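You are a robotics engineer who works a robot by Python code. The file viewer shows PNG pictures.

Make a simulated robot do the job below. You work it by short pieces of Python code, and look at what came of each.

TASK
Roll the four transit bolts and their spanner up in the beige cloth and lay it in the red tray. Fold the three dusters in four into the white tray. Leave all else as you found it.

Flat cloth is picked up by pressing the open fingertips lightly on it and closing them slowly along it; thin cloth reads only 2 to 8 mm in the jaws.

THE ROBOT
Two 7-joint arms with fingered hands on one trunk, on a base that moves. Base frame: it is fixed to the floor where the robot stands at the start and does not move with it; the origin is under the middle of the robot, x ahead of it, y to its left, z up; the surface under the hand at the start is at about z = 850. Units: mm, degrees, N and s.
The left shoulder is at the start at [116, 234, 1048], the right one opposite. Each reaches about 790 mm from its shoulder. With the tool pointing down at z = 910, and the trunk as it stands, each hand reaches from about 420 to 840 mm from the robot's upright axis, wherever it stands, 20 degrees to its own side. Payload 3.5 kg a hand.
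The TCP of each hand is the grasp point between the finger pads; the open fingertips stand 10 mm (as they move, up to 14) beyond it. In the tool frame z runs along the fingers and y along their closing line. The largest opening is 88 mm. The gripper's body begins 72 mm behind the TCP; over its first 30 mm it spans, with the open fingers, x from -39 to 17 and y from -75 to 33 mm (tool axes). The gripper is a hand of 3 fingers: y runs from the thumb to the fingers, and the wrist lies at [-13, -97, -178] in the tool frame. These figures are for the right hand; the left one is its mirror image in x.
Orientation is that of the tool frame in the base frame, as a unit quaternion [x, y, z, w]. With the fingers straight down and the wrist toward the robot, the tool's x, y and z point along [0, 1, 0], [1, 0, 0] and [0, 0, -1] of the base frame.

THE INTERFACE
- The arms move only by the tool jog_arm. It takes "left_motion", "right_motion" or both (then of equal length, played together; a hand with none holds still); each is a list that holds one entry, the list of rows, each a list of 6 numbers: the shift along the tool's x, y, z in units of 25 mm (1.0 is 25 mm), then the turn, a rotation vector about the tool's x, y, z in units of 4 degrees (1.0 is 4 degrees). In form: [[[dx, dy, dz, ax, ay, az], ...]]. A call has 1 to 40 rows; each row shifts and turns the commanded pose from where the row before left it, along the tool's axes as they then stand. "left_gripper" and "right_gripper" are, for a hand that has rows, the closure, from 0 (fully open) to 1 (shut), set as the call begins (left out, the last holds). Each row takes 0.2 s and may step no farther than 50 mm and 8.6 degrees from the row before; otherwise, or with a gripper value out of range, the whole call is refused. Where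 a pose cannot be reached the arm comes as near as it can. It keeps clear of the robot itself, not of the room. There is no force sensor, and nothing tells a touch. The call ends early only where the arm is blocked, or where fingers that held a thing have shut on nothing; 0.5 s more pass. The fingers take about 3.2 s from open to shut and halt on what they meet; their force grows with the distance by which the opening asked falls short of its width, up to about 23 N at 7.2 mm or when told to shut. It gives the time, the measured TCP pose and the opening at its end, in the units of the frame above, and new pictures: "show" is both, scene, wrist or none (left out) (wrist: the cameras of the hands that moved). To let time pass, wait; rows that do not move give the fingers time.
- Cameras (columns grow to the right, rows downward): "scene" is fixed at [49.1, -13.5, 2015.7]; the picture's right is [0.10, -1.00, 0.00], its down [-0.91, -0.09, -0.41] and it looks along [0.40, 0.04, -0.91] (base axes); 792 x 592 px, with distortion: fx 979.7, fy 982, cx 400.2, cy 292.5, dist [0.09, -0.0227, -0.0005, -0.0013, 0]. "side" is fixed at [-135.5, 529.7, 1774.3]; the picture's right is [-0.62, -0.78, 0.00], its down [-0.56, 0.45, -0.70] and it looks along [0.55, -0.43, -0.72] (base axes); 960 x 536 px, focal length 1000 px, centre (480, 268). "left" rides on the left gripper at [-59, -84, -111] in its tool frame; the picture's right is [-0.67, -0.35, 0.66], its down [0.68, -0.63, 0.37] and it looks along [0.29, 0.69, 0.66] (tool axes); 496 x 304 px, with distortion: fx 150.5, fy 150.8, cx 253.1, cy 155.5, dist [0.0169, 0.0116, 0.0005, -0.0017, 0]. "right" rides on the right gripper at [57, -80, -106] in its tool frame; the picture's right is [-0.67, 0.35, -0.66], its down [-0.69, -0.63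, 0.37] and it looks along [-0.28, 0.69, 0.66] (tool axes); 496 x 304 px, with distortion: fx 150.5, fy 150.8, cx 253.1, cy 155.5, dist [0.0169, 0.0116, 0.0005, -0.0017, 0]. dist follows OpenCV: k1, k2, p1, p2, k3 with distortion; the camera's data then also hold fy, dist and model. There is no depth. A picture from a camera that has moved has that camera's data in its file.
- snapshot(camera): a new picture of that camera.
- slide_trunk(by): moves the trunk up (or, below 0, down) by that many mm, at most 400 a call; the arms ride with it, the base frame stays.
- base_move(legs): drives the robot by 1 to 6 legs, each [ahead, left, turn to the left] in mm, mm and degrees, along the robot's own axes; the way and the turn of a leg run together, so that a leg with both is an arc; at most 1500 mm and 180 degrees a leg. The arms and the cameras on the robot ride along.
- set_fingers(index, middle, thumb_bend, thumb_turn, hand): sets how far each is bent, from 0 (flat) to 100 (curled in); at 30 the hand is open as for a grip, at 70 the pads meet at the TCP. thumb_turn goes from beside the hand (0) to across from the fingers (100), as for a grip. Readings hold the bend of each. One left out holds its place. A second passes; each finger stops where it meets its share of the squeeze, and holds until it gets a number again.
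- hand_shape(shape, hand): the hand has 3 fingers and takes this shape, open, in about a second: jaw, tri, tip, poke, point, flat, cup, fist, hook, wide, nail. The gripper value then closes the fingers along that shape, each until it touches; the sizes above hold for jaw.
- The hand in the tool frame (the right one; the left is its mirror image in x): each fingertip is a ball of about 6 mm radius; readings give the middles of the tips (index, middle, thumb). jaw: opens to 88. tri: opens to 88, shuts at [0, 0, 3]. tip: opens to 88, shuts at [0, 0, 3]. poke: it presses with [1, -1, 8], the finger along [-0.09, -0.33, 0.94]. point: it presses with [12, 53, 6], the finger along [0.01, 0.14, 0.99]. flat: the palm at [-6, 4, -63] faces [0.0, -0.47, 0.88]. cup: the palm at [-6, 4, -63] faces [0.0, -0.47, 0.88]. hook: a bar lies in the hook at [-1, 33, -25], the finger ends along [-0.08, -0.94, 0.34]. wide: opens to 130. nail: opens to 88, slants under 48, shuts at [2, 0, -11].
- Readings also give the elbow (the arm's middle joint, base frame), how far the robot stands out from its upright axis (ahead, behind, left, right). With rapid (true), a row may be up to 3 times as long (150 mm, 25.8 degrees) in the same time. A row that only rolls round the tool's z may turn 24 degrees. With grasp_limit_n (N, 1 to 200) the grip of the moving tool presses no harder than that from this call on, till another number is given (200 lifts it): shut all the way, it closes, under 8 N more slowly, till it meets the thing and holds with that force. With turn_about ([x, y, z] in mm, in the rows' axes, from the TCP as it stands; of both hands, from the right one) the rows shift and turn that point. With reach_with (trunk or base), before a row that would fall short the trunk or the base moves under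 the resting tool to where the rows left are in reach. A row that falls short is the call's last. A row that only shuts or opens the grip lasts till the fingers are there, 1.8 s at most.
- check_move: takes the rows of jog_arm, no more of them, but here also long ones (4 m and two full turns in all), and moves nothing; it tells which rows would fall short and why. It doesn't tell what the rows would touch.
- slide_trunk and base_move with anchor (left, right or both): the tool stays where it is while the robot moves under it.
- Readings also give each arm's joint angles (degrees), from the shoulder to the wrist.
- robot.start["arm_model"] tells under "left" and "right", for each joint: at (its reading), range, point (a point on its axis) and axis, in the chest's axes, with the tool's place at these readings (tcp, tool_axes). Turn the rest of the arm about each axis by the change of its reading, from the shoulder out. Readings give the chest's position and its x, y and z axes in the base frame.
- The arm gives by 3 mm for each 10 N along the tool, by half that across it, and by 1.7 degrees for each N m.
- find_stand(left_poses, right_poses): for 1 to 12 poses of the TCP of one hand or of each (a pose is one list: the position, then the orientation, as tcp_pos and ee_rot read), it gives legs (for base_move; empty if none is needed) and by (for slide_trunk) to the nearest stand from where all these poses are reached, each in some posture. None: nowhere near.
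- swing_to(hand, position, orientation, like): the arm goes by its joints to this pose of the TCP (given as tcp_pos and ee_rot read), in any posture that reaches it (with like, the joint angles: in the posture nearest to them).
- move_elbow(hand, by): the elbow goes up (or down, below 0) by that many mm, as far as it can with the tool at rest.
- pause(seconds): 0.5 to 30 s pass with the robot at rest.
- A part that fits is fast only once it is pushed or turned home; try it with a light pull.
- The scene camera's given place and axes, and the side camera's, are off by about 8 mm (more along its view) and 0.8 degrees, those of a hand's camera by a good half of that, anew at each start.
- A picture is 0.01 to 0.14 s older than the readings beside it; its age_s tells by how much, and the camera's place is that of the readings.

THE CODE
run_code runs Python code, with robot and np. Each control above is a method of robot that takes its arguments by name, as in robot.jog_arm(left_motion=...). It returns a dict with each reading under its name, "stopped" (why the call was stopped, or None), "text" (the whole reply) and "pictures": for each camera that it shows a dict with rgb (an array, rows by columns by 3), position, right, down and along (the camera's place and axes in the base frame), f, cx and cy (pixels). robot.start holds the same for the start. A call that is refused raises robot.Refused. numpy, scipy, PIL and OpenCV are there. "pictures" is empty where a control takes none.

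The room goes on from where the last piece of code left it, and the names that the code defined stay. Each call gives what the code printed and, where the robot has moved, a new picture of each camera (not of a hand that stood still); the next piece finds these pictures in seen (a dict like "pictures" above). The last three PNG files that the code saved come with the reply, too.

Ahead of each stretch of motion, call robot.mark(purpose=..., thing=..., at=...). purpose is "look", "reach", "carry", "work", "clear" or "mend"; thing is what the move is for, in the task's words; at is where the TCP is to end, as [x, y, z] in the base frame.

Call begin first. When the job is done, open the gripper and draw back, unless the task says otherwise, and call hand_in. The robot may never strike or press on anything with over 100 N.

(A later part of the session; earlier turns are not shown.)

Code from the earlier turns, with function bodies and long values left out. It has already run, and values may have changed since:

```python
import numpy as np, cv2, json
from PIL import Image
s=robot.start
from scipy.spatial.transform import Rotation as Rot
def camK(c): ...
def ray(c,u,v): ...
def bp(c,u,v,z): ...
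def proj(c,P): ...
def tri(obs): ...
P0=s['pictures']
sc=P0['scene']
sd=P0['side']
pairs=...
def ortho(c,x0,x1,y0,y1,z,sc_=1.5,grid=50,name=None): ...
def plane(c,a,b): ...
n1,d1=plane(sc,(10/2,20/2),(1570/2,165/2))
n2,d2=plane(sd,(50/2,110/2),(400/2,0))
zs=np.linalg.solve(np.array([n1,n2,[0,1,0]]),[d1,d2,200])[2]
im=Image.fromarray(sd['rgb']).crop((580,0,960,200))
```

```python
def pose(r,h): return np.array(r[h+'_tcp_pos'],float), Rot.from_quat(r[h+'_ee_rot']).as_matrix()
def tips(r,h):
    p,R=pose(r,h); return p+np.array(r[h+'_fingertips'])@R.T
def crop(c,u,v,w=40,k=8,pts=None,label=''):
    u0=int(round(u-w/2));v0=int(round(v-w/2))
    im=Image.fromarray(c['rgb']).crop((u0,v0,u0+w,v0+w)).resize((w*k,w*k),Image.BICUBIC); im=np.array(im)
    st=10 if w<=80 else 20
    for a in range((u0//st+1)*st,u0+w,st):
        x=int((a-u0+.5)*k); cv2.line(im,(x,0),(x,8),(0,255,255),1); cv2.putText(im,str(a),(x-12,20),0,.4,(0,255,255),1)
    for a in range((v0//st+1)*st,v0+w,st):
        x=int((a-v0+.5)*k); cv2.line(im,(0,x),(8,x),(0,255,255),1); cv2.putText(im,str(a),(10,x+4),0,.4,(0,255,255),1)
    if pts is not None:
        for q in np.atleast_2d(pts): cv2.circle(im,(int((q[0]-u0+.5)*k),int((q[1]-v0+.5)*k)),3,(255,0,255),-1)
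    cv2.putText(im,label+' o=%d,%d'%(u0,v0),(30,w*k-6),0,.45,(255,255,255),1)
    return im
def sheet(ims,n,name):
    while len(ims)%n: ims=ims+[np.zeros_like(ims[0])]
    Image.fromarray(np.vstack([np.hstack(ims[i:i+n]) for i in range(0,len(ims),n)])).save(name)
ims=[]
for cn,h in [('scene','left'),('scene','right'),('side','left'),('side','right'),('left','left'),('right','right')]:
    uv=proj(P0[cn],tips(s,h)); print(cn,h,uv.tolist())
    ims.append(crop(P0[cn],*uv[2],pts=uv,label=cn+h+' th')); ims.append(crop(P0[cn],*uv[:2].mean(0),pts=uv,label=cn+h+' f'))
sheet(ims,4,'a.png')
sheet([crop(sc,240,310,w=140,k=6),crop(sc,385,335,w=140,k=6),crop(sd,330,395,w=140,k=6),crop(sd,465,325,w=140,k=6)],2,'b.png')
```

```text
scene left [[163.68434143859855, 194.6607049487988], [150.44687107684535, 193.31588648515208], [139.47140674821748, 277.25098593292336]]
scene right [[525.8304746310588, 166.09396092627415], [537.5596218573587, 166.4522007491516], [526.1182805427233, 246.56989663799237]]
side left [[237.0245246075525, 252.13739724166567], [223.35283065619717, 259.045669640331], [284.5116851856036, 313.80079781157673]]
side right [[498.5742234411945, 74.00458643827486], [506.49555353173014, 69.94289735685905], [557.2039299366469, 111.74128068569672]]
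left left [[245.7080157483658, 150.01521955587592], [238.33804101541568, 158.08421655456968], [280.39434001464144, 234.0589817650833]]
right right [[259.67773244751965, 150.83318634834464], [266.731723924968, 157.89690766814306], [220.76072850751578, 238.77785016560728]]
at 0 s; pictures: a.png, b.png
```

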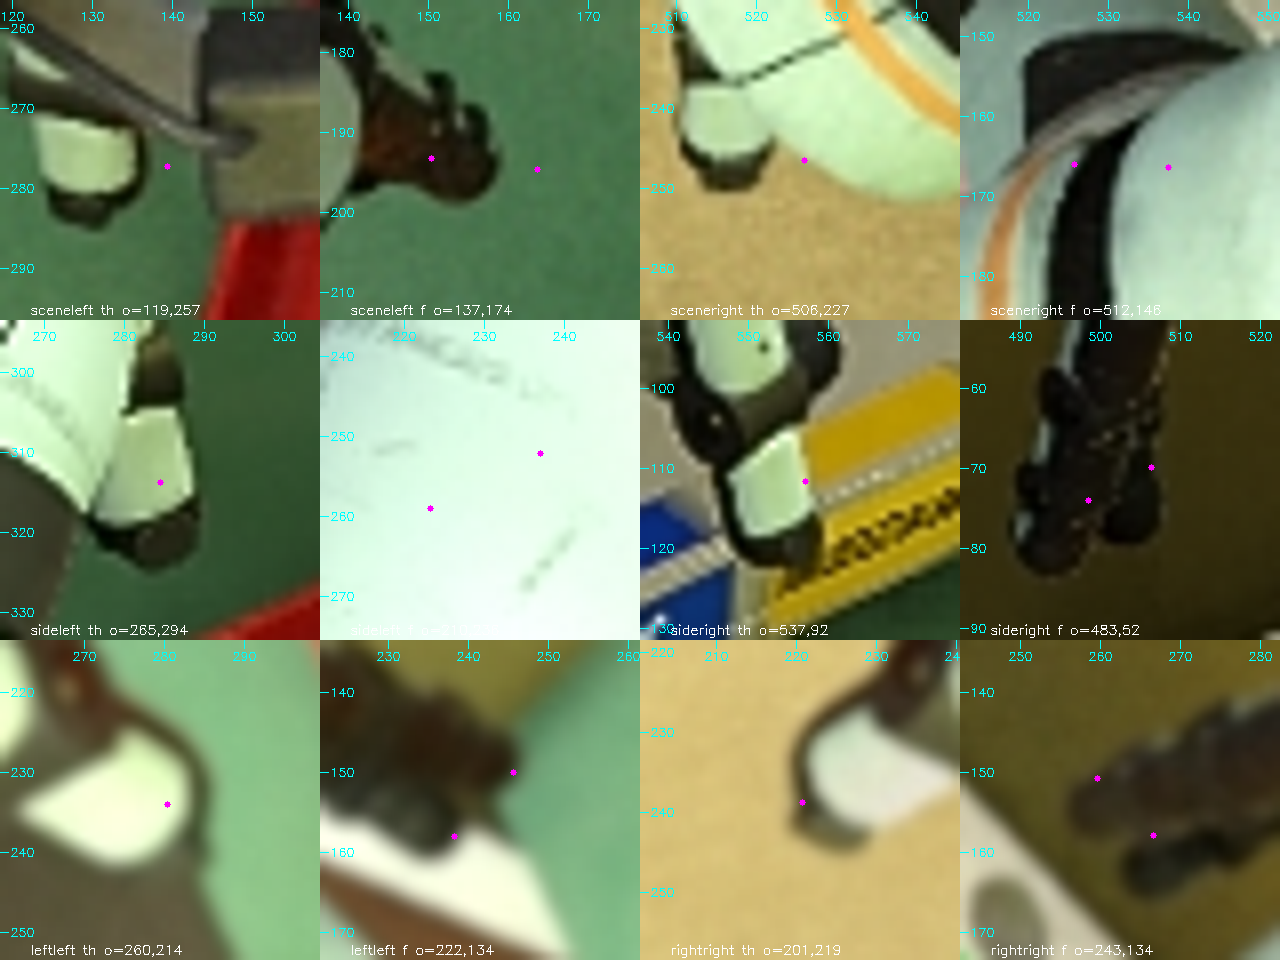

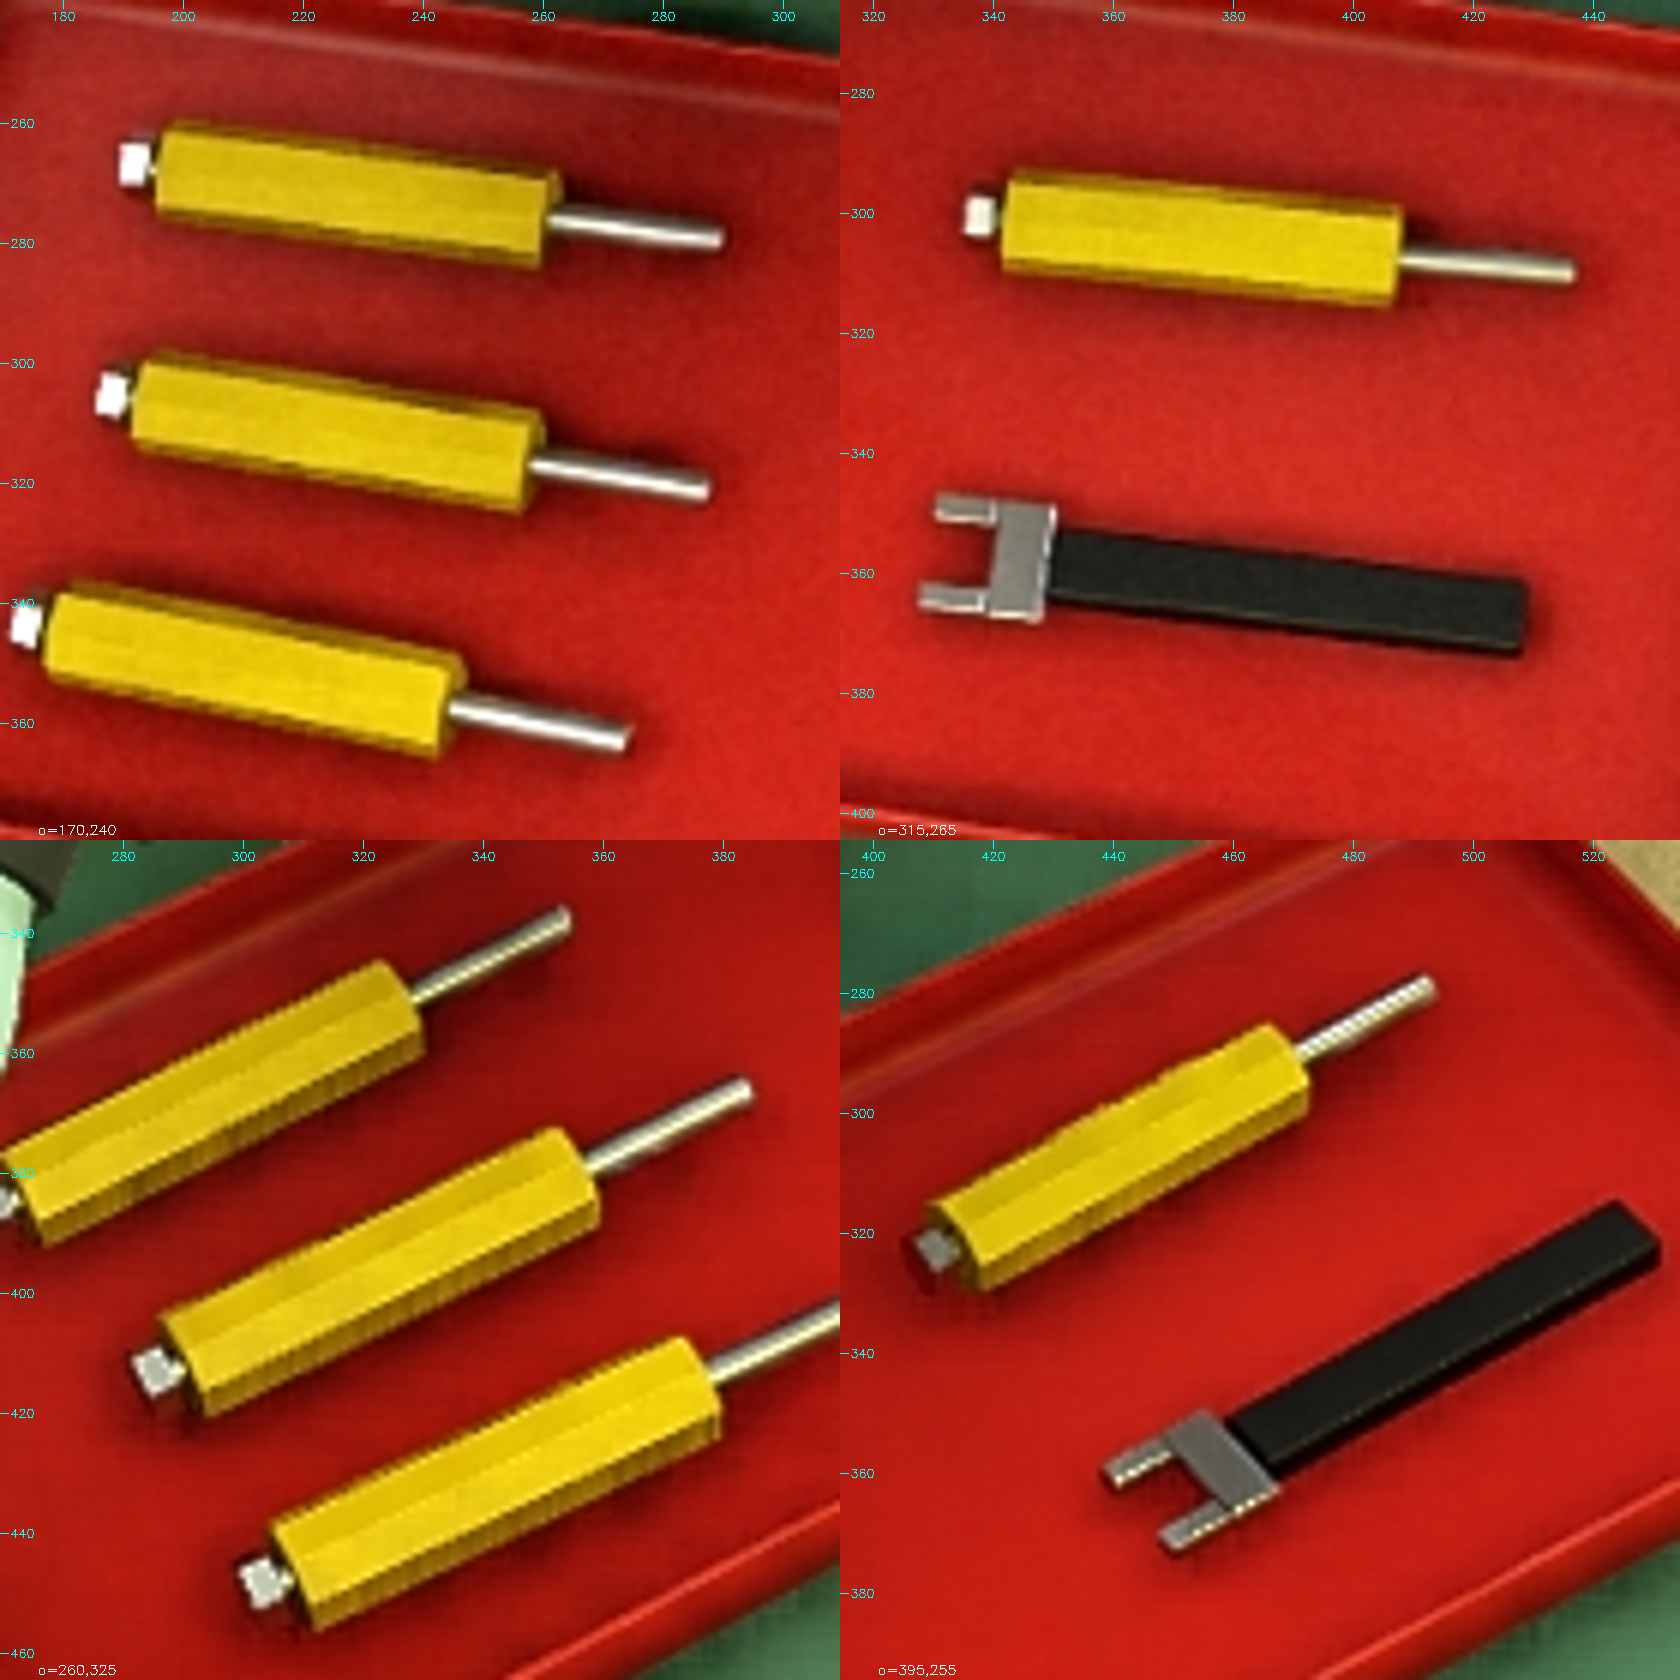

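```python
from scipy.optimize import least_squares
def adj(c,q):
    c2=dict(c); K,d,R,p=camK(c)
    U,_,Vt=np.linalg.svd(R); R=U@Vt
    R2=Rot.from_rotvec(np.radians(q[3:6])).as_matrix()@R
    c2['position']=p+R.T@q[:3]; c2['right'],c2['down'],c2['along']=R2; return c2
h3=lambda u,v:((u+.5)/3-.5,(v+.5)/3-.5); h2=lambda u,v:((u+.5)/2-.5,(v+.5)/2-.5)
F={'b1t':dict(scene=(289.8,279.2),side=(354,337.5),left=h3(1077,442)),
'b2t':dict(scene=(287.5,321.2),side=(384.3,366),left=h3(1168,497)),
'b3t':dict(scene=(274.2,362.8),side=(406.5,401.5),left=h3(1273,589)),
'b4t':dict(scene=(437,309.7),side=(492.8,278.8),right=h3(376,627)),
'b1h':dict(scene=(191.5,266.2),left=h3(921,553),side=(258,385)),
'b2h':dict(scene=(187.8,304.8),side=(285.7,412.8),left=h3(975,609)),
'b3h':dict(scene=(173.7,343.2),side=(303.3,448.2),left=h3(1024,694)),
'b4h':dict(scene=(337.8,300),side=(410.7,322.7),left=h3(1214,384),right=h3(103,467)),
'spf':dict(scene=(429,360.8),side=(524,314.5),right=h3(206,762)),
'spn':dict(scene=(428.2,372.5),side=(531.5,322),right=h3(153,802)),
'cNL':dict(scene=h2(934,880),side=h2(1214,690)),
'cFL':dict(scene=h2(989,405),side=h2(906,393),left=h3(1240,75),right=h3(626,503)),
'cFR':dict(scene=h2(1492,454),side=h2(1260,222),right=h3(851,712)),
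'tFL':dict(scene=h2(291,175),side=h2(137,603))}
OBS=[]  # (camname, camdict, key or xyz, uv, sigma)
for k,o in F.items():
    for cn,uv in o.items(): OBS.append((cn,P0[cn],k,uv,0.8))
TL,TR=tips(s,'left'),tips(s,'right')
for cn,X,uv,sg in [('scene',TL[2],(129.5,278),1.2),('scene',TL[0],(153.5,194),1),('scene',TR[2],(516,244.5),1.2),('side',TL[2],(282.5,317),1.5),('side',TR[2],(553,116),1.5),('side',TR[0],(494.5,77.5),1),('side',TR[1],(503.5,74.5),1),
  ('left',TL[0],(241,150),1.5),('left',TL[1],(235,156),1.5),('left',TL[2],(278,235),2.5),('right',TR[0],(260.5,154),1),('right',TR[1],(267,161),1),('right',TR[2],(226,237),2.5)]:
    OBS.append((cn,P0[cn],X,uv,sg))
CN=['scene','side','left','right']; ONT={'cNL':1.5,'cFL':1.5,'cFR':1.5,'tFL':0}
def BA(verbose=True):
    keys=sorted({o[2] for o in OBS if isinstance(o[2],str)})
    X0=[tri([(o[1],*o[3]) for o in OBS if isinstance(o[2],str) and o[2]==k])[0] for k in keys]
    def res(x):
        q={c:x[6*i:6*i+6] for i,c in enumerate(CN)}; zt=x[24]; X=dict(zip(keys,x[25:].reshape(-1,3))); r=[]
        for cn,c,k,uv,sg in OBS:
            r+=list((proj(adj(c,q[cn]),X[k] if isinstance(k,str) else k)[0]-uv)/sg)
        for c in CN:
            f=1 if c in('scene','side') else .55
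            r+=list(q[c]/(f*np.array([5,5,8,.5,.5,.5])))
        r.append((zt-850)/4)
        for k,dz in ONT.items():
            if k in X: r.append((X[k][2]-zt-dz)/1.)
        return np.array(r)
    o=least_squares(res,np.r_[np.zeros(24),850,np.ravel(X0)],loss='soft_l1',f_scale=2)
    x=o.x; Q={c:x[6*i:6*i+6] for i,c in enumerate(CN)}; X=dict(zip(keys,x[25:].reshape(-1,3)))
    if verbose:
        for c in CN: print(c,np.round(Q[c],2).tolist())
        print('table',x[24],'rms',np.sqrt(np.mean(o.fun**2)))
        for k in keys: print(k,X[k])
        print([(OBS[i][0],OBS[i][2] if isinstance(OBS[i][2],str) else 'tip',np.round(o.fun[2*i:2*i+2],1).tolist()) for i in range(len(OBS)) if np.abs(o.fun[2*i:2*i+2]).max()>1.8])
    return Q,X,x[24]
Q,XF,ZT=BA()
def cam(cn,pics=None): return adj((pics or seen)[cn],Q[cn])
ortho(cam('scene',P0),330,730,-450,400,866,sc_=2,name='a.png');
```

```text
scene [0.1, -2.71, -1.24, 0.27, -0.56, -0.46]
side [1.43, 1.84, -7.47, -0.28, -0.11, 0.05]
left [3.45, 0.46, 2.05, 0.08, -0.2, -0.05]
right [-1.27, -4.31, -12.05, -0.02, 0.12, -0.4]
table 845.9583681483738 rms 0.5103733974196434
b1h [566.5 293.3 868.3]
b1t [561.3 166.1 863.8]
b2h [512.8 288.6 868.7]
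b2t [504.  161.9 862.1]
b3h [460.9 297.5 867.5]
b3t [446.5 170.9 861.9]
b4h [536.6 100.6 866.6]
b4t [536.1 -26.9 861.5]
cFL [706.5 -92.9 847.3]
cFR [ 696.7 -427.6  847. ]
cNL [374.3 -74.4 847.5]
spf [467.9 -21.7 857.1]
spn [453.1 -21.1 856.5]
tFL [847.8 409.4 846.2]
[]
at 0 s; pictures: a.png
```

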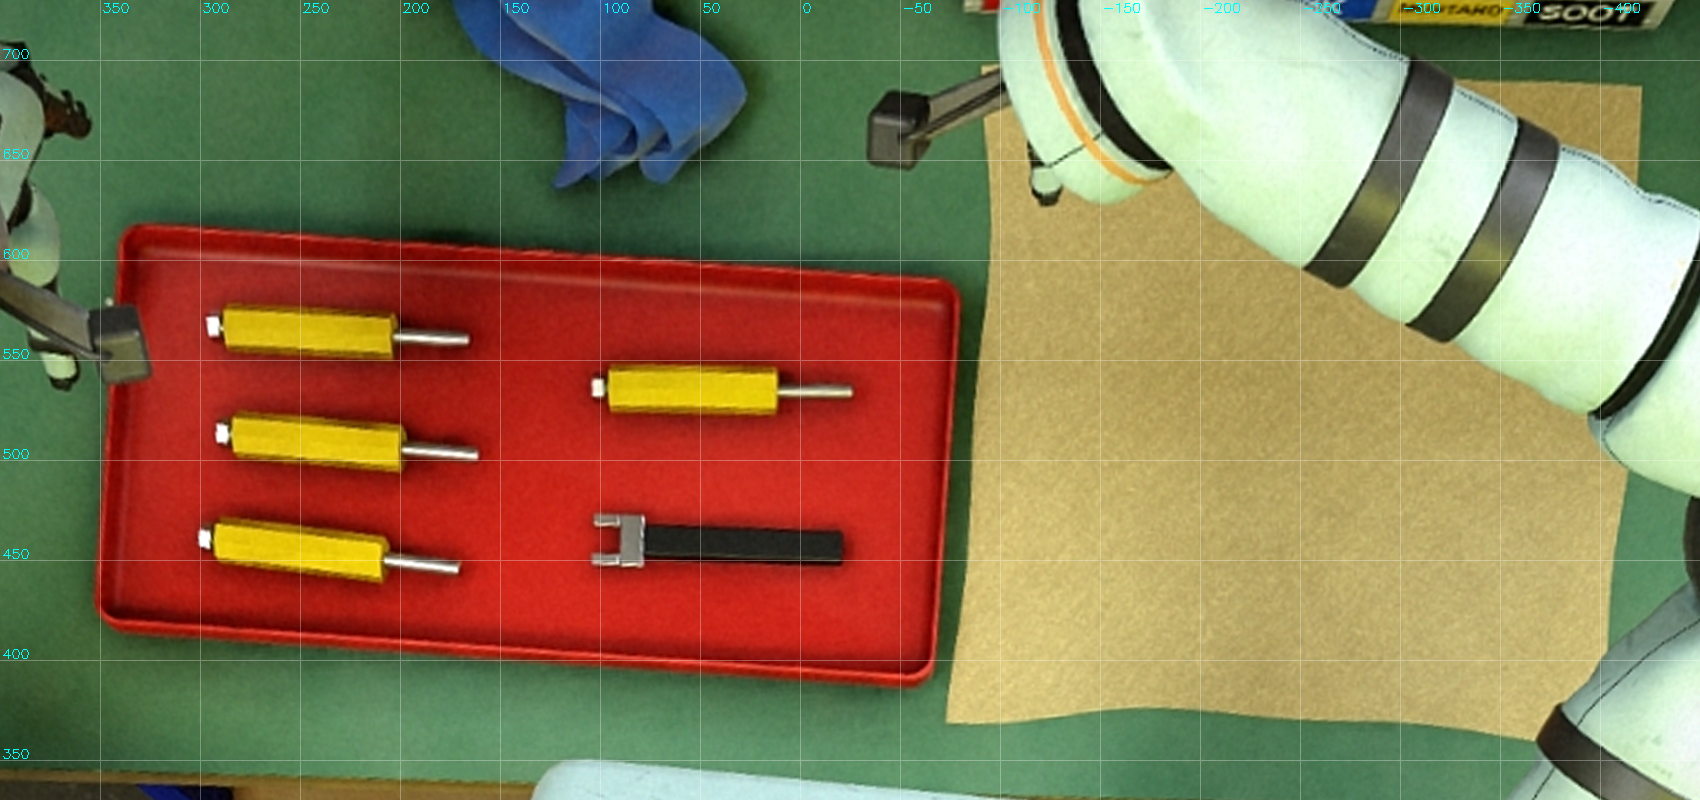

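```python
R0=np.array([[0,1,0],[1,0,0],[0,0,-1.]])
def ori(yaw=0,pitch=0,roll=0):
    # yaw about base z; pitch>0: fingers point forward (wrist toward robot); roll>0: fingers point to the left
    return Rot.from_euler('z',yaw,degrees=True).as_matrix()@Rot.from_euler('x',roll,degrees=True).as_matrix()@Rot.from_euler('y',-pitch,degrees=True).as_matrix()@R0
def wori(yaw=0,pitch=0,roll=0):
    # yaw first, then lean in base axes
    return Rot.from_euler('y',-pitch,degrees=True).as_matrix()@Rot.from_euler('x',roll,degrees=True).as_matrix()@Rot.from_euler('z',yaw,degrees=True).as_matrix()@R0
def rows_of(p,R,poses):
    rows=[]
    for p2,R2 in poses:
        rows.append([float(a) for a in np.r_[R.T@(np.array(p2,float)-p)/25,np.degrees(Rot.from_matrix(R.T@R2).as_rotvec())/4]]); p,R=np.array(p2,float),R2
    return rows
LAST=dict(s); CMD={h:pose(s,h) for h in('left','right')}
def chk(h,poses):
    r=robot.check_move(**{h+'_motion':[rows_of(*CMD[h],poses)]}); return r['text']
base=np.array([-70,-170,0.])
for h,pl in [('left',[((565,245,862),ori(-2)),((457,250,862),ori(-4)),((474,-170,865),ori(-2)),((474,-300,865),ori(-2)),((385,-130,855),ori(-90)),((685,-130,855),ori(-90)),((385,-130,855),ori(0))]),
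             ('right',[((536,53,862),ori(-1)),((458,35,855),ori(-2)),((474,-300,865),ori(-2)),((375,-370,855),ori(90)),((685,-390,855),ori(90)),((375,-370,855),ori(0))])]:
    for p,R in pl:
        print(h,p,chk(h,[(np.array(p)-base+[0,0,80],R),(np.array(p)-base,R)]))
```

```text
left (565, 245, 862) every row is in reach
left fingertips at the last pose, as now bent (base frame): [[683.0, 408.0, 862.0], [684.0, 422.0, 861.0], [584.0, 416.0, 863.0]]
left (457, 250, 862) every row is in reach
left fingertips at the last pose, as now bent (base frame): [[575.0, 411.0, 862.0], [577.0, 425.0, 861.0], [476.0, 423.0, 863.0]]
left (474, -170, 865) every row is in reach
left fingertips at the last pose, as now bent (base frame): [[592.0, -7.0, 865.0], [594.0, 6.0, 864.0], [493.0, 1.0, 866.0]]
left (474, -300, 865) every row is in reach
left fingertips at the last pose, as now bent (base frame): [[592.0, -137.0, 865.0], [594.0, -124.0, 864.0], [494.0, -129.0, 866.0]]
left (385, -130, 855) every row is in reach
left fingertips at the last pose, as now bent (base frame): [[449.0, -10.0, 855.0], [463.0, -11.0, 854.0], [454.0, 89.0, 856.0]]
left (685, -130, 855) left hand would fall short: row 1, 2 (row 1: the arm is stretched; short by 66.0 mm and 15.0 degrees; no clear posture reaches the last pose from here; it does with the base 200.0 mm ahead and 0.0 to the left; with reach_with the robot looks for a place from which the rows are in reach)
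left fingertips at the last pose, as now bent (base frame): [[749.0, -10.0, 855.0], [763.0, -11.0, 854.0], [754.0, 89.0, 856.0]]
left (385, -130, 855) every row is in reach
left fingertips at the last pose, as now bent (base frame): [[503.0, 34.0, 855.0], [504.0, 48.0, 854.0], [404.0, 39.0, 856.0]]
right (536, 53, 862) right hand would fall short: row 1, 2 (row 1: the arm would meet the robot's body; short by 59.0 mm and 0.0 degrees; no clear posture reaches the last pose from here; it does with the base 71.0 mm ahead and 71.0 to the left; it does with the tool turned by [30.0, -1.0, 0.0] degrees about the base axes; with reach_with the robot looks for a place from which the rows are in reach)
right fingertips at the last pose, as now bent (base frame): [[654.0, 227.0, 862.0], [654.0, 213.0, 861.0], [555.0, 223.0, 863.0]]
right (458, 35, 855) right hand would fall short: row 1 (row 1: the arm would meet the robot's body; short by 20.0 mm and 0.0 degrees; another posture of the arm reaches the last pose; with reach_with the robot looks for a place from which the rows are in reach)
right fingertips at the last pose, as now bent (base frame): [[576.0, 208.0, 855.0], [576.0, 194.0, 854.0], [477.0, 206.0, 856.0]]
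right (474, -300, 865) every row is in reach
right fingertips at the last pose, as now bent (base frame): [[592.0, -127.0, 864.0], [593.0, -141.0, 863.0], [493.0, -129.0, 865.0]]
right (375, -370, 855) right hand would fall short: row 1, 2 (row 1: joint 7 at its end (1 is at the shoulder); short by 128.0 mm and 51.0 degrees; another posture of the arm reaches the last pose; with reach_with the robot looks for a place from which the rows are in reach)
right fingertips at the last pose, as now bent (base frame): [[439.0, -152.0, 854.0], [453.0, -151.0, 853.0], [444.0, -251.0, 855.0]]
right (685, -390, 855) right hand would fall short: row 1, 2 (row 1: joint 7 at its end (1 is at the shoulder); short by 191.0 mm and 64.0 degrees; no clear posture reaches the last pose from here; it does with the base 200.0 mm ahead and 0.0 to the left; with reach_with the robot looks for a place from which the rows are in reach)
right fingertips at the last pose, as now bent (base frame): [[749.0, -172.0, 854.0], [763.0, -171.0, 854.0], [754.0, -271.0, 855.0]]
right (375, -370, 855) every row is in reach
right fingertips at the last pose, as now bent (base frame): [[493.0, -196.0, 854.0], [494.0, -210.0, 853.0], [394.0, -201.0, 855.0]]
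at 0 s; pictures: scene, side
```

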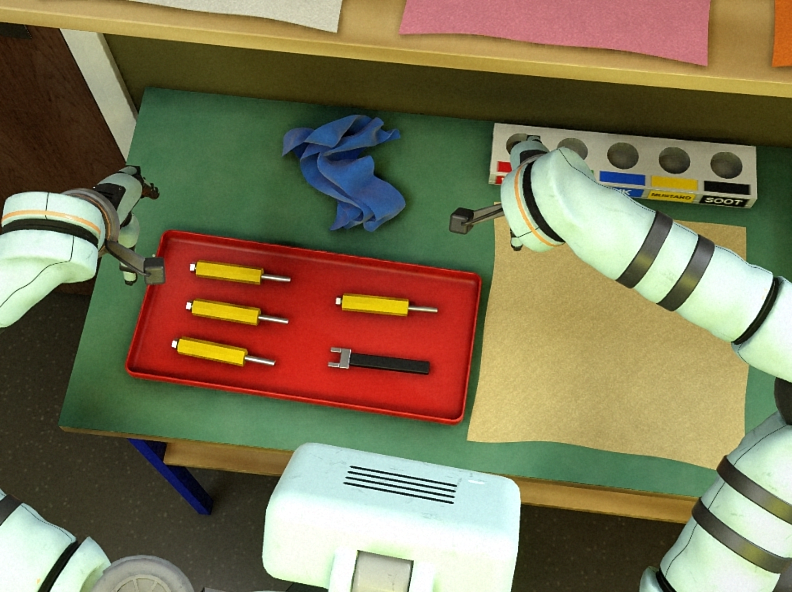

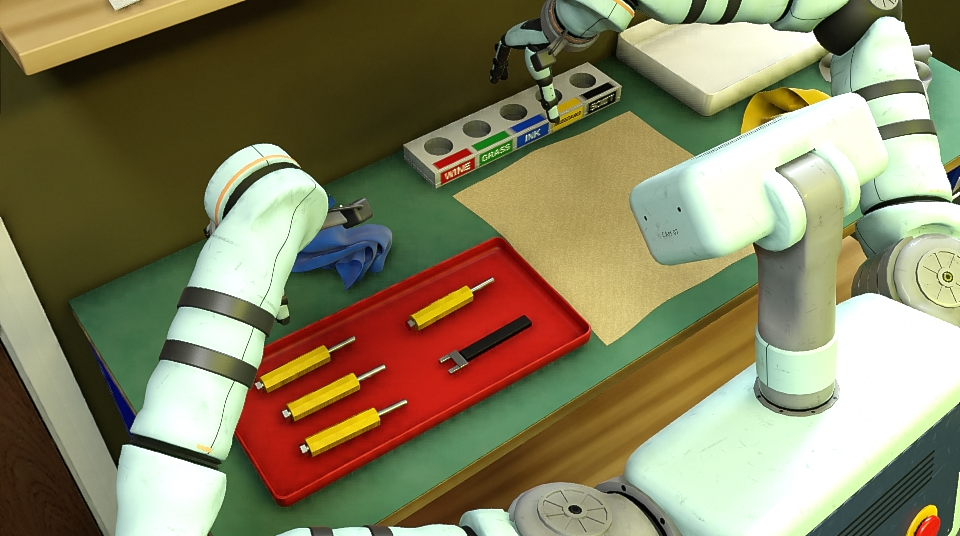

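```python
AM=s['arm_model']
def chest(r): return np.array(r['chest position'],float),np.array(r['chest axes'],float).T
print(chest(s)[0]+chest(s)[1]@AM['left']['tcp'], s['left_tcp_pos'])
def rodr(a,t):
    K=np.array([[0,-a[2],a[1]],[a[2],0,-a[0]],[-a[1],a[0],0]]); return np.eye(3)+np.sin(t)*K+(1-np.cos(t))*K@K
def fk(h,q,ch=None):
    m=AM[h]; cp,cR=ch or chest(LAST); R=cR.copy(); t=cp.copy(); pts=[];axs=[]
    for i in range(7):
        a=np.array(m['axis'][i]); a=a/np.linalg.norm(a); p=np.array(m['point'][i])
        pts.append(R@p+t); axs.append(R@a)
        Ri=rodr(a,np.radians(q[i]-m['at'][i])); t=t+R@(p-Ri@p); R=R@Ri
    return R@np.array(m['tcp'])+t, R@np.array(m['tool_axes']).T, np.array(pts), np.array(axs)
def ik(h,p,R,q0,ch=None,it=100):
    lo,hi=np.array(AM[h]['range']).T; q=np.array(q0,float)
    for _ in range(it):
        P,Rr,pts,axs=fk(h,q,ch); e=np.r_[(p-P)/200,Rot.from_matrix(R@Rr.T).as_rotvec()]
        if np.linalg.norm(e)<1e-3: break
        J=np.vstack([np.cross(axs,P-pts).T/200,axs.T])
        w=np.clip(np.minimum(q-lo,hi-q)/20,.05,1)
        dq=w*((J*w).T@np.linalg.solve((J*w)@(J*w).T+1e-3*np.eye(6),e)); dq=np.degrees(dq); dq*=min(1,15/np.abs(dq).max())
        q=np.clip(q+dq,lo,hi)
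    return q,np.linalg.norm(e)
for h in ('left','right'):
    P,R,pts,axs=fk(h,AM[h]['at']); print(h,pts,[round(np.degrees(np.arccos(axs[i]@axs[i+1]))) for i in range(6)],R.T@axs[6],R.T@(pts[6]-P),R.T@(pts[5]-P))
rng=np.random.default_rng(0)
for h,sg in (('left',1),('right',-1)):
  for yaw in (0,-45,-90):
    for p in [(450,150,858),(620,150,858),(720,150,858)]:
        p=np.array(p)*[1,sg,1.]; q,e=ik(h,p,ori(yaw*sg),AM[h]['at']); print(h,yaw*sg,p,q.round(0),round(e,3),fk(h,q)[2][3])
```

```text
[ 494.   293.4 1095.4] [498.4, 294.2, 1091.9]
left [[  91.2  173.1 1034. ]
 [ 115.9  234.1 1048.2]
 [ 146.3  316.9 1068. ]
 [ 237.2  498.6 1131.3]
 [ 299.9  450.1 1185.4]
 [ 396.6  306.1 1273. ]
 [ 429.8  306.  1229.1]] [90, 90, 90, 90, 60, 60] [-0.  -0.6 -0.8] [  12.6  -63.8 -133.9] [  12.7  -96.9 -177.8]
right [[  91.3 -173.  1034. ]
 [ 114.3 -230.6 1060.4]
 [ 177.4 -277.8 1104.5]
 [ 338.7 -363.3 1213.7]
 [ 396.  -291.9 1242.4]
 [ 471.3 -115.1 1272. ]
 [ 504.4 -115.2 1228.2]] [90, 90, 90, 90, 60, 60] [-0.   0.6  0.8] [ -12.7  -63.8 -134. ] [ -12.7  -96.9 -177.9]
left 0 [450. 150. 858.] [  84.   69.  -65.  141.   86. -109.  127.] 0.0 [ 329.1  448.9 1044.1]
left 0 [620. 150. 858.] [ 79.  53. -51. 102.  78. -99.  91.] 0.0 [364.1 397.4 989.2]
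left 0 [720. 150. 858.] [ 85.  40. -49.  70.  73. -88.  69.] 0.0 [395.9 332.  988.1]
left -45 [450. 150. 858.] [ 60.  73. -38. 135.  91. -78.  51.] 0.0 [275. 487. 992.]
left -45 [620. 150. 858.] [ 70.  52. -37.  93.  96. -83.  25.] 0.001 [349.1 406.4 958.5]
left -45 [720. 150. 858.] [ 83.  38. -35.  56.  96. -83.   3.] 0.0 [396.1 324.6 978.1]
left -90 [450. 150. 858.] [ 59.  65. -32. 118. 126. -89.  -6.] 0.0 [292.7 466.2 961. ]
left -90 [620. 150. 858.] [  77.   43.  -33.   68.  127. -106.  -23.] 0.0 [378.4 360.3 964.5]
left -90 [720. 150. 858.] [ 104.   22.  -51.    2.  137. -104.  -61.] 0.094 [ 417.7  207.6 1057.4]
right 0 [ 450. -150.  858.] [ 107.   72.  -90.  142. -155.   92. -106.] 0.0 [ 329.5 -437.  1117.9]
right 0 [ 620. -150.  858.] [ 103.   61.  -86.  102. -141.   75. -126.] 0.0 [ 367.  -397.2 1092.5]
right 0 [ 720. -150.  858.] [ 102.   48.  -83.   71. -131.   68. -144.] 0.0 [ 398.9 -339.2 1070.1]
right 45 [ 450. -150.  858.] [  93.   84.  -79.  136. -125.   53. -156.] 0.0 [ 278.  -484.6 1097.7]
right 45 [ 620. -150.  858.] [ 126.   65. -122.   97.  -85.   25. -172.] 0.187 [ 343.5 -392.4 1173.6]
right 45 [ 720. -150.  858.] [ 108.   60.  -96.   75. -100.   38. -172.] 0.462 [ 371.5 -386.  1106. ]
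right 90 [ 450. -150.  858.] [ 146.   63. -147.  117. -164.  -32.  -93.] 0.156 [ 310.8 -373.2 1240.9]
right 90 [ 620. -150.  858.] [ 130.   43. -147.   68. -146.  -64.  -85.] 0.0 [ 386.3 -296.  1175.4]
right 90 [ 720. -150.  858.] [ 106.   24. -147.    5. -129. -100.  -63.] 0.102 [ 417.9 -235.5 1029.8]
at 0 s; pictures: none, as the robot has not moved
```

```python
def sols(h,p,R,n=40,ch=None):
    lo,hi=np.array(AM[h]['range']).T; out=[]
    for _ in range(n):
        q0=np.r_[rng.uniform(40,130),rng.uniform(30,90),rng.uniform(-100,0),rng.uniform(40,130),rng.uniform(lo[4:],hi[4:])]
        q,e=ik(h,np.array(p,float),R,q0,ch,it=60)
        if e<2e-3: out.append(np.r_[q,fk(h,q,ch)[2][3][2]])
    return np.array(out)
for yaw in (-90,-45,0,45,90):
  for p in [(470,-150,858),(680,-150,858)]:
    S=sols('right',p,ori(yaw),30)
    for b in (1,-1):
        T=S[S[:,5]*b>0] if len(S) else S
        if len(T):
            T=T[np.argsort(T[:,7])]; print(yaw,p,b,T[0].round(0),T[-1].round(0))
        else: print(yaw,p,b,'none')
```

```text
-90 (470, -150, 858) 1 [ 104.   47.  -82.  110. -164.  163.  -80. 1079.] [ 117.   47.  -98.  110. -133.  133.  -56. 1135.]
-90 (470, -150, 858) -1 [ 104.   47.  -81.  110.  163. -164. -112. 1078.] [ 112.   47.  -91.  110.  150. -143. -130. 1113.]
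-90 (680, -150, 858) 1 [  94.    8.  -17.   32.  107.  157. -144.  997.] [ 122.   12. -147.   32.  -83.  107.  -96. 1097.]
-90 (680, -150, 858) -1 [  93.    5.   -5.   32.   48. -155.  166.  992.] [ 122.   13. -146.   32.  164. -107.  153. 1098.]
-45 (470, -150, 858) 1 [ 45. -22.  -4. 125.  44. 164. 127. 799.] [ 159.   28. -147.  126. -103.   53.  -45. 1292.]
-45 (470, -150, 858) -1 [  45.  -22.   -4.  125.   13. -164.   96.  799.] [ 159.   28. -147.  126.  105.  -53.  163. 1292.]
-45 (680, -150, 858) 1 [  75.   14.  -16.   72.  120.  141. -171.  908.] [ 108.   41.  -89.   73. -148.  104. -110. 1085.]
-45 (680, -150, 858) -1 [  74.   11.  -11.   72.   42. -140.  114.  902.] [ 136.   25. -147.   72.  128.  -59.  120. 1191.]
0 (470, -150, 858) 1 [ 51.  35. -21. 136. 134. 164. 158. 843.] [ 154.   50. -147.  136. -146.   48.  -62. 1277.]
0 (470, -150, 858) -1 [  44.  -20.    6.  135.   45. -163.   60.  790.] [ 154.   50. -147.  136.   59.  -48.  143. 1277.]
0 (680, -150, 858) 1 [ 68.   0.  14.  83. 132. 117. 144. 865.] [ 138.   37. -147.   84.  -87.   25. -114. 1211.]
0 (680, -150, 858) -1 [  69.   -4.   19.   84.   24. -116.   38.  868.] [ 138.   37. -147.   84.  105.  -25.   78. 1210.]
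45 (470, -150, 858) 1 [ 44.  20.   2. 129. 160. 153. 112. 796.] [ 148.   68. -146.  130. -133.   15. -114. 1239.]
45 (470, -150, 858) -1 [  44.   14.    4.  129.  114. -164.   66.  789.] [ 148.   68. -146.  130.   55.  -15.   73. 1238.]
45 (680, -150, 858) 1 [ 72.   9.  18.  73. 160. 122. 102. 889.] [ 132.   42. -147.   73.    3.   29.  113. 1185.]
45 (680, -150, 858) -1 [  70.   24.   -4.   72.   80. -108.   12.  901.] [ 132.   42. -147.   73. -162.  -29.  -52. 1186.]
90 (470, -150, 858) 1 [  50.   31.   -3.  112. -158.  142.   89.  838.] [ 134.   71. -131.  114.  -34.   37.   97. 1195.]
90 (470, -150, 858) -1 [  52.   42.  -11.  112.  128. -122.    9.  871.] [ 133.   71. -131.  114.  164.  -37.  -63. 1194.]
90 (680, -150, 858) 1 [  87.   24.   -2.   35. -164.  123.   61.  985.] [ 117.   32. -147.   35.   -6.   86.   57. 1102.]
90 (680, -150, 858) -1 [  89.   14.   32.   35.   74. -135.  -34.  983.] [ 117.   32. -147.   35. -136.  -86.  -73. 1103.]
at 0 s; pictures: none, as the robot has not moved
```

```python
base=np.array([-60,-240,0.])
for h,pl in [('left',[((565,245,862),ori(-2)),((457,250,862),ori(-4)),((474,-170,865),ori(-2)),((474,-300,865),ori(-2)),((390,-100,858),ori(0)),((685,-115,858),ori(0)),((685,-115,858),ori(-45))]),
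             ('right',[((380,-385,858),ori(0)),((680,-405,858),ori(0))])]:
    for p,R in pl:
        print(h,p,chk(h,[(np.array(p)-base+[0,0,80],R),(np.array(p)-base,R)]).split('\n')[0])
```

```text
left (565, 245, 862) every row is in reach
left (457, 250, 862) every row is in reach
left (474, -170, 865) every row is in reach
left (474, -300, 865) every row is in reach
left (390, -100, 858) every row is in reach
left (685, -115, 858) every row is in reach
left (685, -115, 858) every row is in reach
right (380, -385, 858) every row is in reach
right (680, -405, 858) every row is in reach
at 0 s; pictures: scene, side
```

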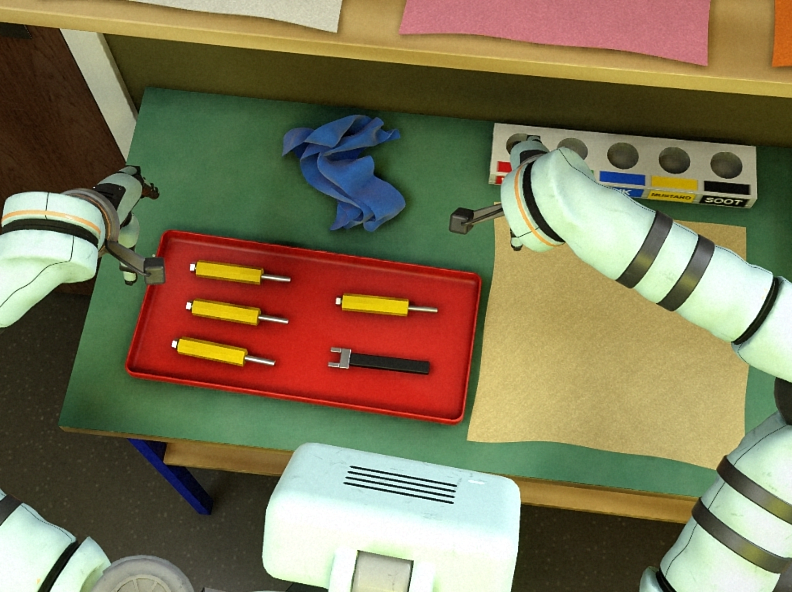

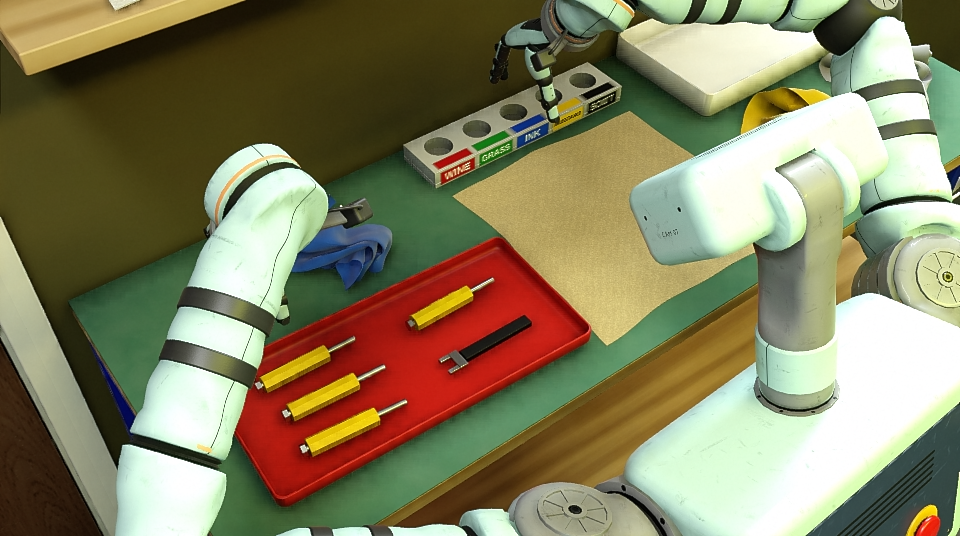

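```python
def upd(r,reset=()):
    global LAST
    LAST=r
    for h in reset: CMD[h]=pose(r,h)
    return r
def brief(r=None):
    r=r or LAST
    print('t',r['time_s'],'stopped',r['stopped'],'base',r.get('robot x, y, heading'),'chest',r.get('chest position'))
    for h in('left','right'):
        p,R=pose(r,h); print(' ',h,p,'err',p-CMD[h][0],round(np.degrees(Rot.from_matrix(R@CMD[h][1].T).magnitude()),1),'w',r[h+'_gripper_width'],'q',np.round(r[h+'_joint angles']).astype(int).tolist(),'el',r[h+'_elbow'])
robot.mark(purpose='reach',thing='transit bolts and beige cloth',at=[438,54,1092])
r=upd(robot.base_move(legs=[[-58,-242,0]]),('left','right')); print(r['text'])
for k,v in r['pictures'].items(): print(k,v['position'],v['along'])
```

```text
time_s: 2.4
left_tcp_pos: [439.9, 53.8, 1091.7]
left_ee_rot: [0.706, 0.708, -0.001, 0.0]
left_gripper_width: 87.6
left_shape: jaw
left_bend: [30.0, 30.0, 30.0, 97.0]
left_fingertips: [[-4.9, 49.5, 2.1], [9.7, 50.2, 3.0], [0.6, -49.9, 0.4]]
left_joint angles: [94.0, 91.9, -36.0, 114.4, 127.6, -114.4, 85.8]
left_elbow: [179.0, 258.0, 1131.0]
right_tcp_pos: [514.8, -342.3, 1091.0]
right_ee_rot: [0.707, 0.708, -0.001, 0.0]
right_gripper_width: 87.6
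right_shape: jaw
right_bend: [30.0, 30.0, 30.0, 97.0]
right_fingertips: [[4.7, 48.8, 2.5], [-8.1, 49.7, 2.8], [0.1, -50.0, 1.3]]
right_joint angles: [131.5, 61.2, -80.6, 97.5, -123.8, 100.6, -145.0]
right_elbow: [281.0, -604.0, 1214.0]
trunk travel left (down, up): [-130.0, 325.0]
robot x, y, heading: [-56.9, -239.9, -0.2]
stands out: [640.0, 250.0, 570.0, 430.0]
chest position: [-1.1, -239.7, 1043.7]
chest axes: [[0.9606, 0.0002, -0.2778], [-0.0005, 1.0, -0.0008], [0.2778, 0.0009, 0.9606]]
scene [  49.1  -13.5 2015.7] [ 0.4  0.  -0.9]
at 2 s; pictures: scene, right, left, side
```

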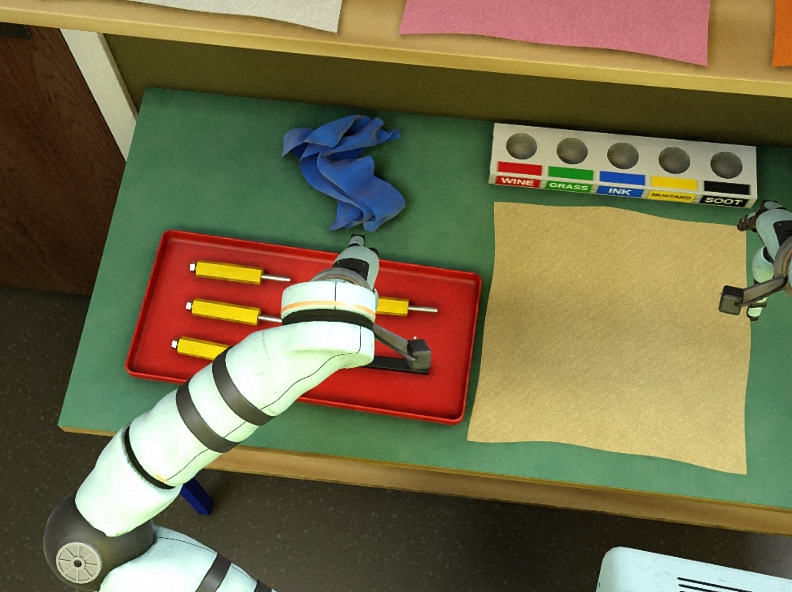

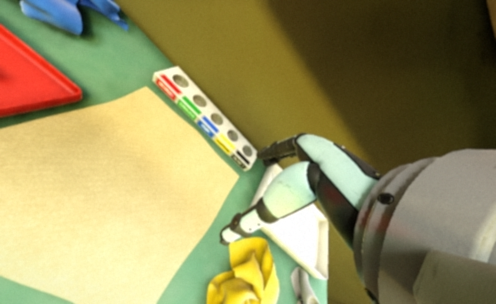

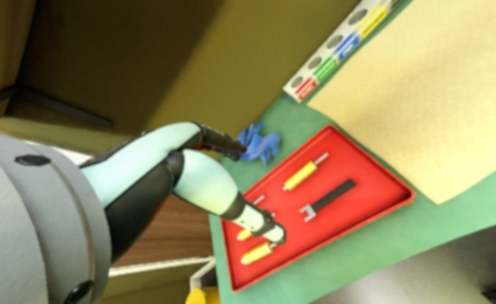

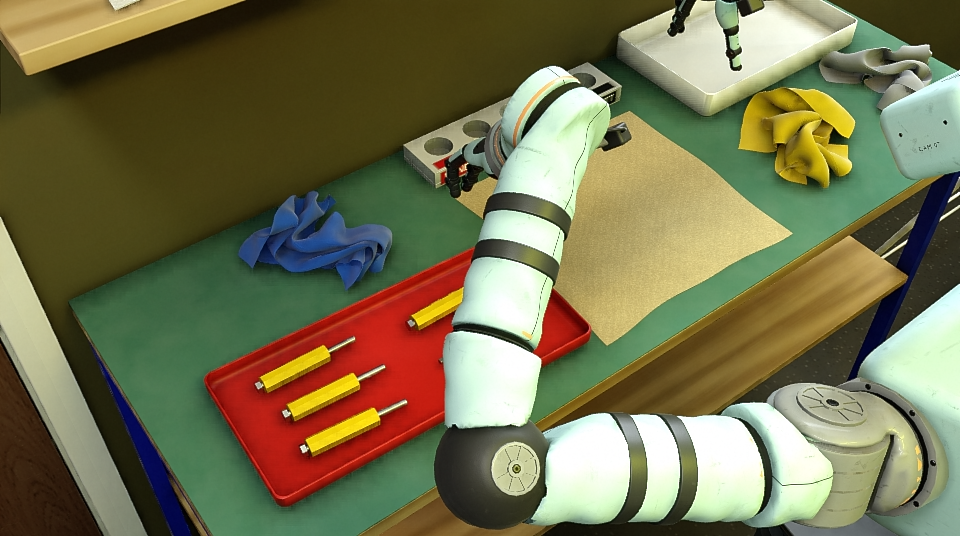

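```python
from scipy.spatial.transform import Slerp
def path(start,wps,v=40,w=7.5,rnd=40,ease=True,n=None):
    # wps: list of (pos,R); rounded polyline, sampled in rows
    P=[np.array(start[0],float)]+[np.array(a[0],float) for a in wps]; Rs=[start[1]]+[a[1] for a in wps]
    L=[max(np.linalg.norm(P[i+1]-P[i])/v,np.degrees(Rot.from_matrix(Rs[i].T@Rs[i+1]).magnitude())/w,1e-3) for i in range(len(wps))]
    T=np.r_[0,np.cumsum(L)]; sl=Slerp(T,Rot.from_matrix(Rs)); P=np.array(P)
    def pos(t):
        for i in range(1,len(T)-1):
            b=min(rnd/v,L[i-1]/2,L[i]/2)
            if b>0 and abs(t-T[i])<b:
                a=P[i]-(P[i]-P[i-1])*b/L[i-1]; c=P[i]+(P[i+1]-P[i])*b/L[i]; u=(t-T[i]+b)/(2*b)
                return (1-u)**2*a+2*u*(1-u)*P[i]+u*u*c
        return np.array([np.interp(t,T,P[:,k]) for k in range(3)])
    N=n or int(np.ceil(T[-1]+(1.2 if ease and T[-1]>1.5 else 0)))
    wt=np.ones(N)
    if ease and N>=3: wt[0]=.55; wt[-1]=.35; wt[-2]=.8 if N>3 else 1
    ts=np.clip(np.cumsum(wt)/wt.sum()*T[-1],0,T[-1])
    return [(pos(t),sl(t).as_matrix()) for t in ts]
def play(L=None,R=None,gl=None,gr=None,show=None,quiet=False,**kw):
    n=max(len(L or []),len(R or [])); a={}
    for h,ps,g in(('left',L,gl),('right',R,gr)):
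        if ps:
            ps=list(ps)+[ps[-1]]*(n-len(ps)); a[h]=ps; kw[h+'_motion']=[rows_of(*CMD[h],ps)]
            if g is not None: kw[h+'_gripper']=float(g)
    if show: kw['show']=show
    r=upd(robot.jog_arm(**kw))
    for h,ps in a.items(): CMD[h]=(np.array(ps[-1][0],float),ps[-1][1])
    if r['stopped']:
        print('STOPPED',r['stopped'],r['text'][:600])
        brief()
        for h in a: CMD[h]=pose(r,h)
        raise RuntimeError('stopped')
    if not quiet: brief()
    return r
def both(wl,wr,**k):
    a=path(CMD['left'],wl,**k); b=path(CMD['right'],wr,**k); n=max(len(a),len(b)); k.pop('n',None)
    return path(CMD['left'],wl,n=n,**k),path(CMD['right'],wr,n=n,**k)
def chk2(L=None,R=None):
    kw={}; n=max(len(L or []),len(R or []))
    for h,ps in(('left',L),('right',R)):
        if ps: kw[h+'_motion']=[rows_of(*CMD[h],list(ps)+[ps[-1]]*(n-len(ps)))]
    t=robot.check_move(**kw)['text']; return '\n'.join(l for l in t.split('\n') if 'fingertips' not in l)
def big(c,name,k=3,box=None):
    im=Image.fromarray(c['rgb']); im=im.crop(box) if box else im
    im.resize((im.width*k,im.height*k),Image.LANCZOS).save(name)
P1=dict(seen)
big(P1['side'],'a.png',4,(590,0,960,260)); big(P1['scene'],'b.png',4,(260,0,600,260)); big(P1['right'],'c.png')
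zs=1335
for nm,uv in dict(w=(675,65),pl=(800,68),pr=(1415,130),o=(1545,132)).items(): print(nm,bp(cam('scene'),uv[0]/2,uv[1]/2,zs))
print(bp(cam('side'),114,10,zs))
n1,d1=plane(cam('scene'),(10/2,20/2),(1570/2,165/2)); n2,d2=plane(cam('side'),(50/2,110/2),(400/2,0))
for y in [400,200,0]: print(np.linalg.solve(np.array([n1,n2,[0,1,0]]),[d1,d2,y]))
Rp=path(CMD['right'],[((400,-450,1180),ori(0,10)),((380,-520,1440),ori(0,20))],rnd=100)
print(len(Rp),chk2(R=Rp))
```

```text
w [ 585.6   81.4 1335. ]
pl [ 588.9   28.1 1335. ]
pr [ 578.2 -231.2 1335. ]
o [ 581.1 -284.4 1335. ]
[ 620.7  314.9 1335. ]
[ 564.1  400.  1357.2]
[ 567.8  200.  1346.4]
[ 571.5    0.  1335.6]
13 right hand would fall short: row 9, 10, 11, 12, 13 (row 9: joint 1, 7 at its end (1 is at the shoulder); short by 14.0 mm and 0.0 degrees; another posture of the arm reaches the last pose; with reach_with the robot looks for a place from which the rows are in reach)
at 2 s; pictures: scene, side, a.png, b.png, c.png
```

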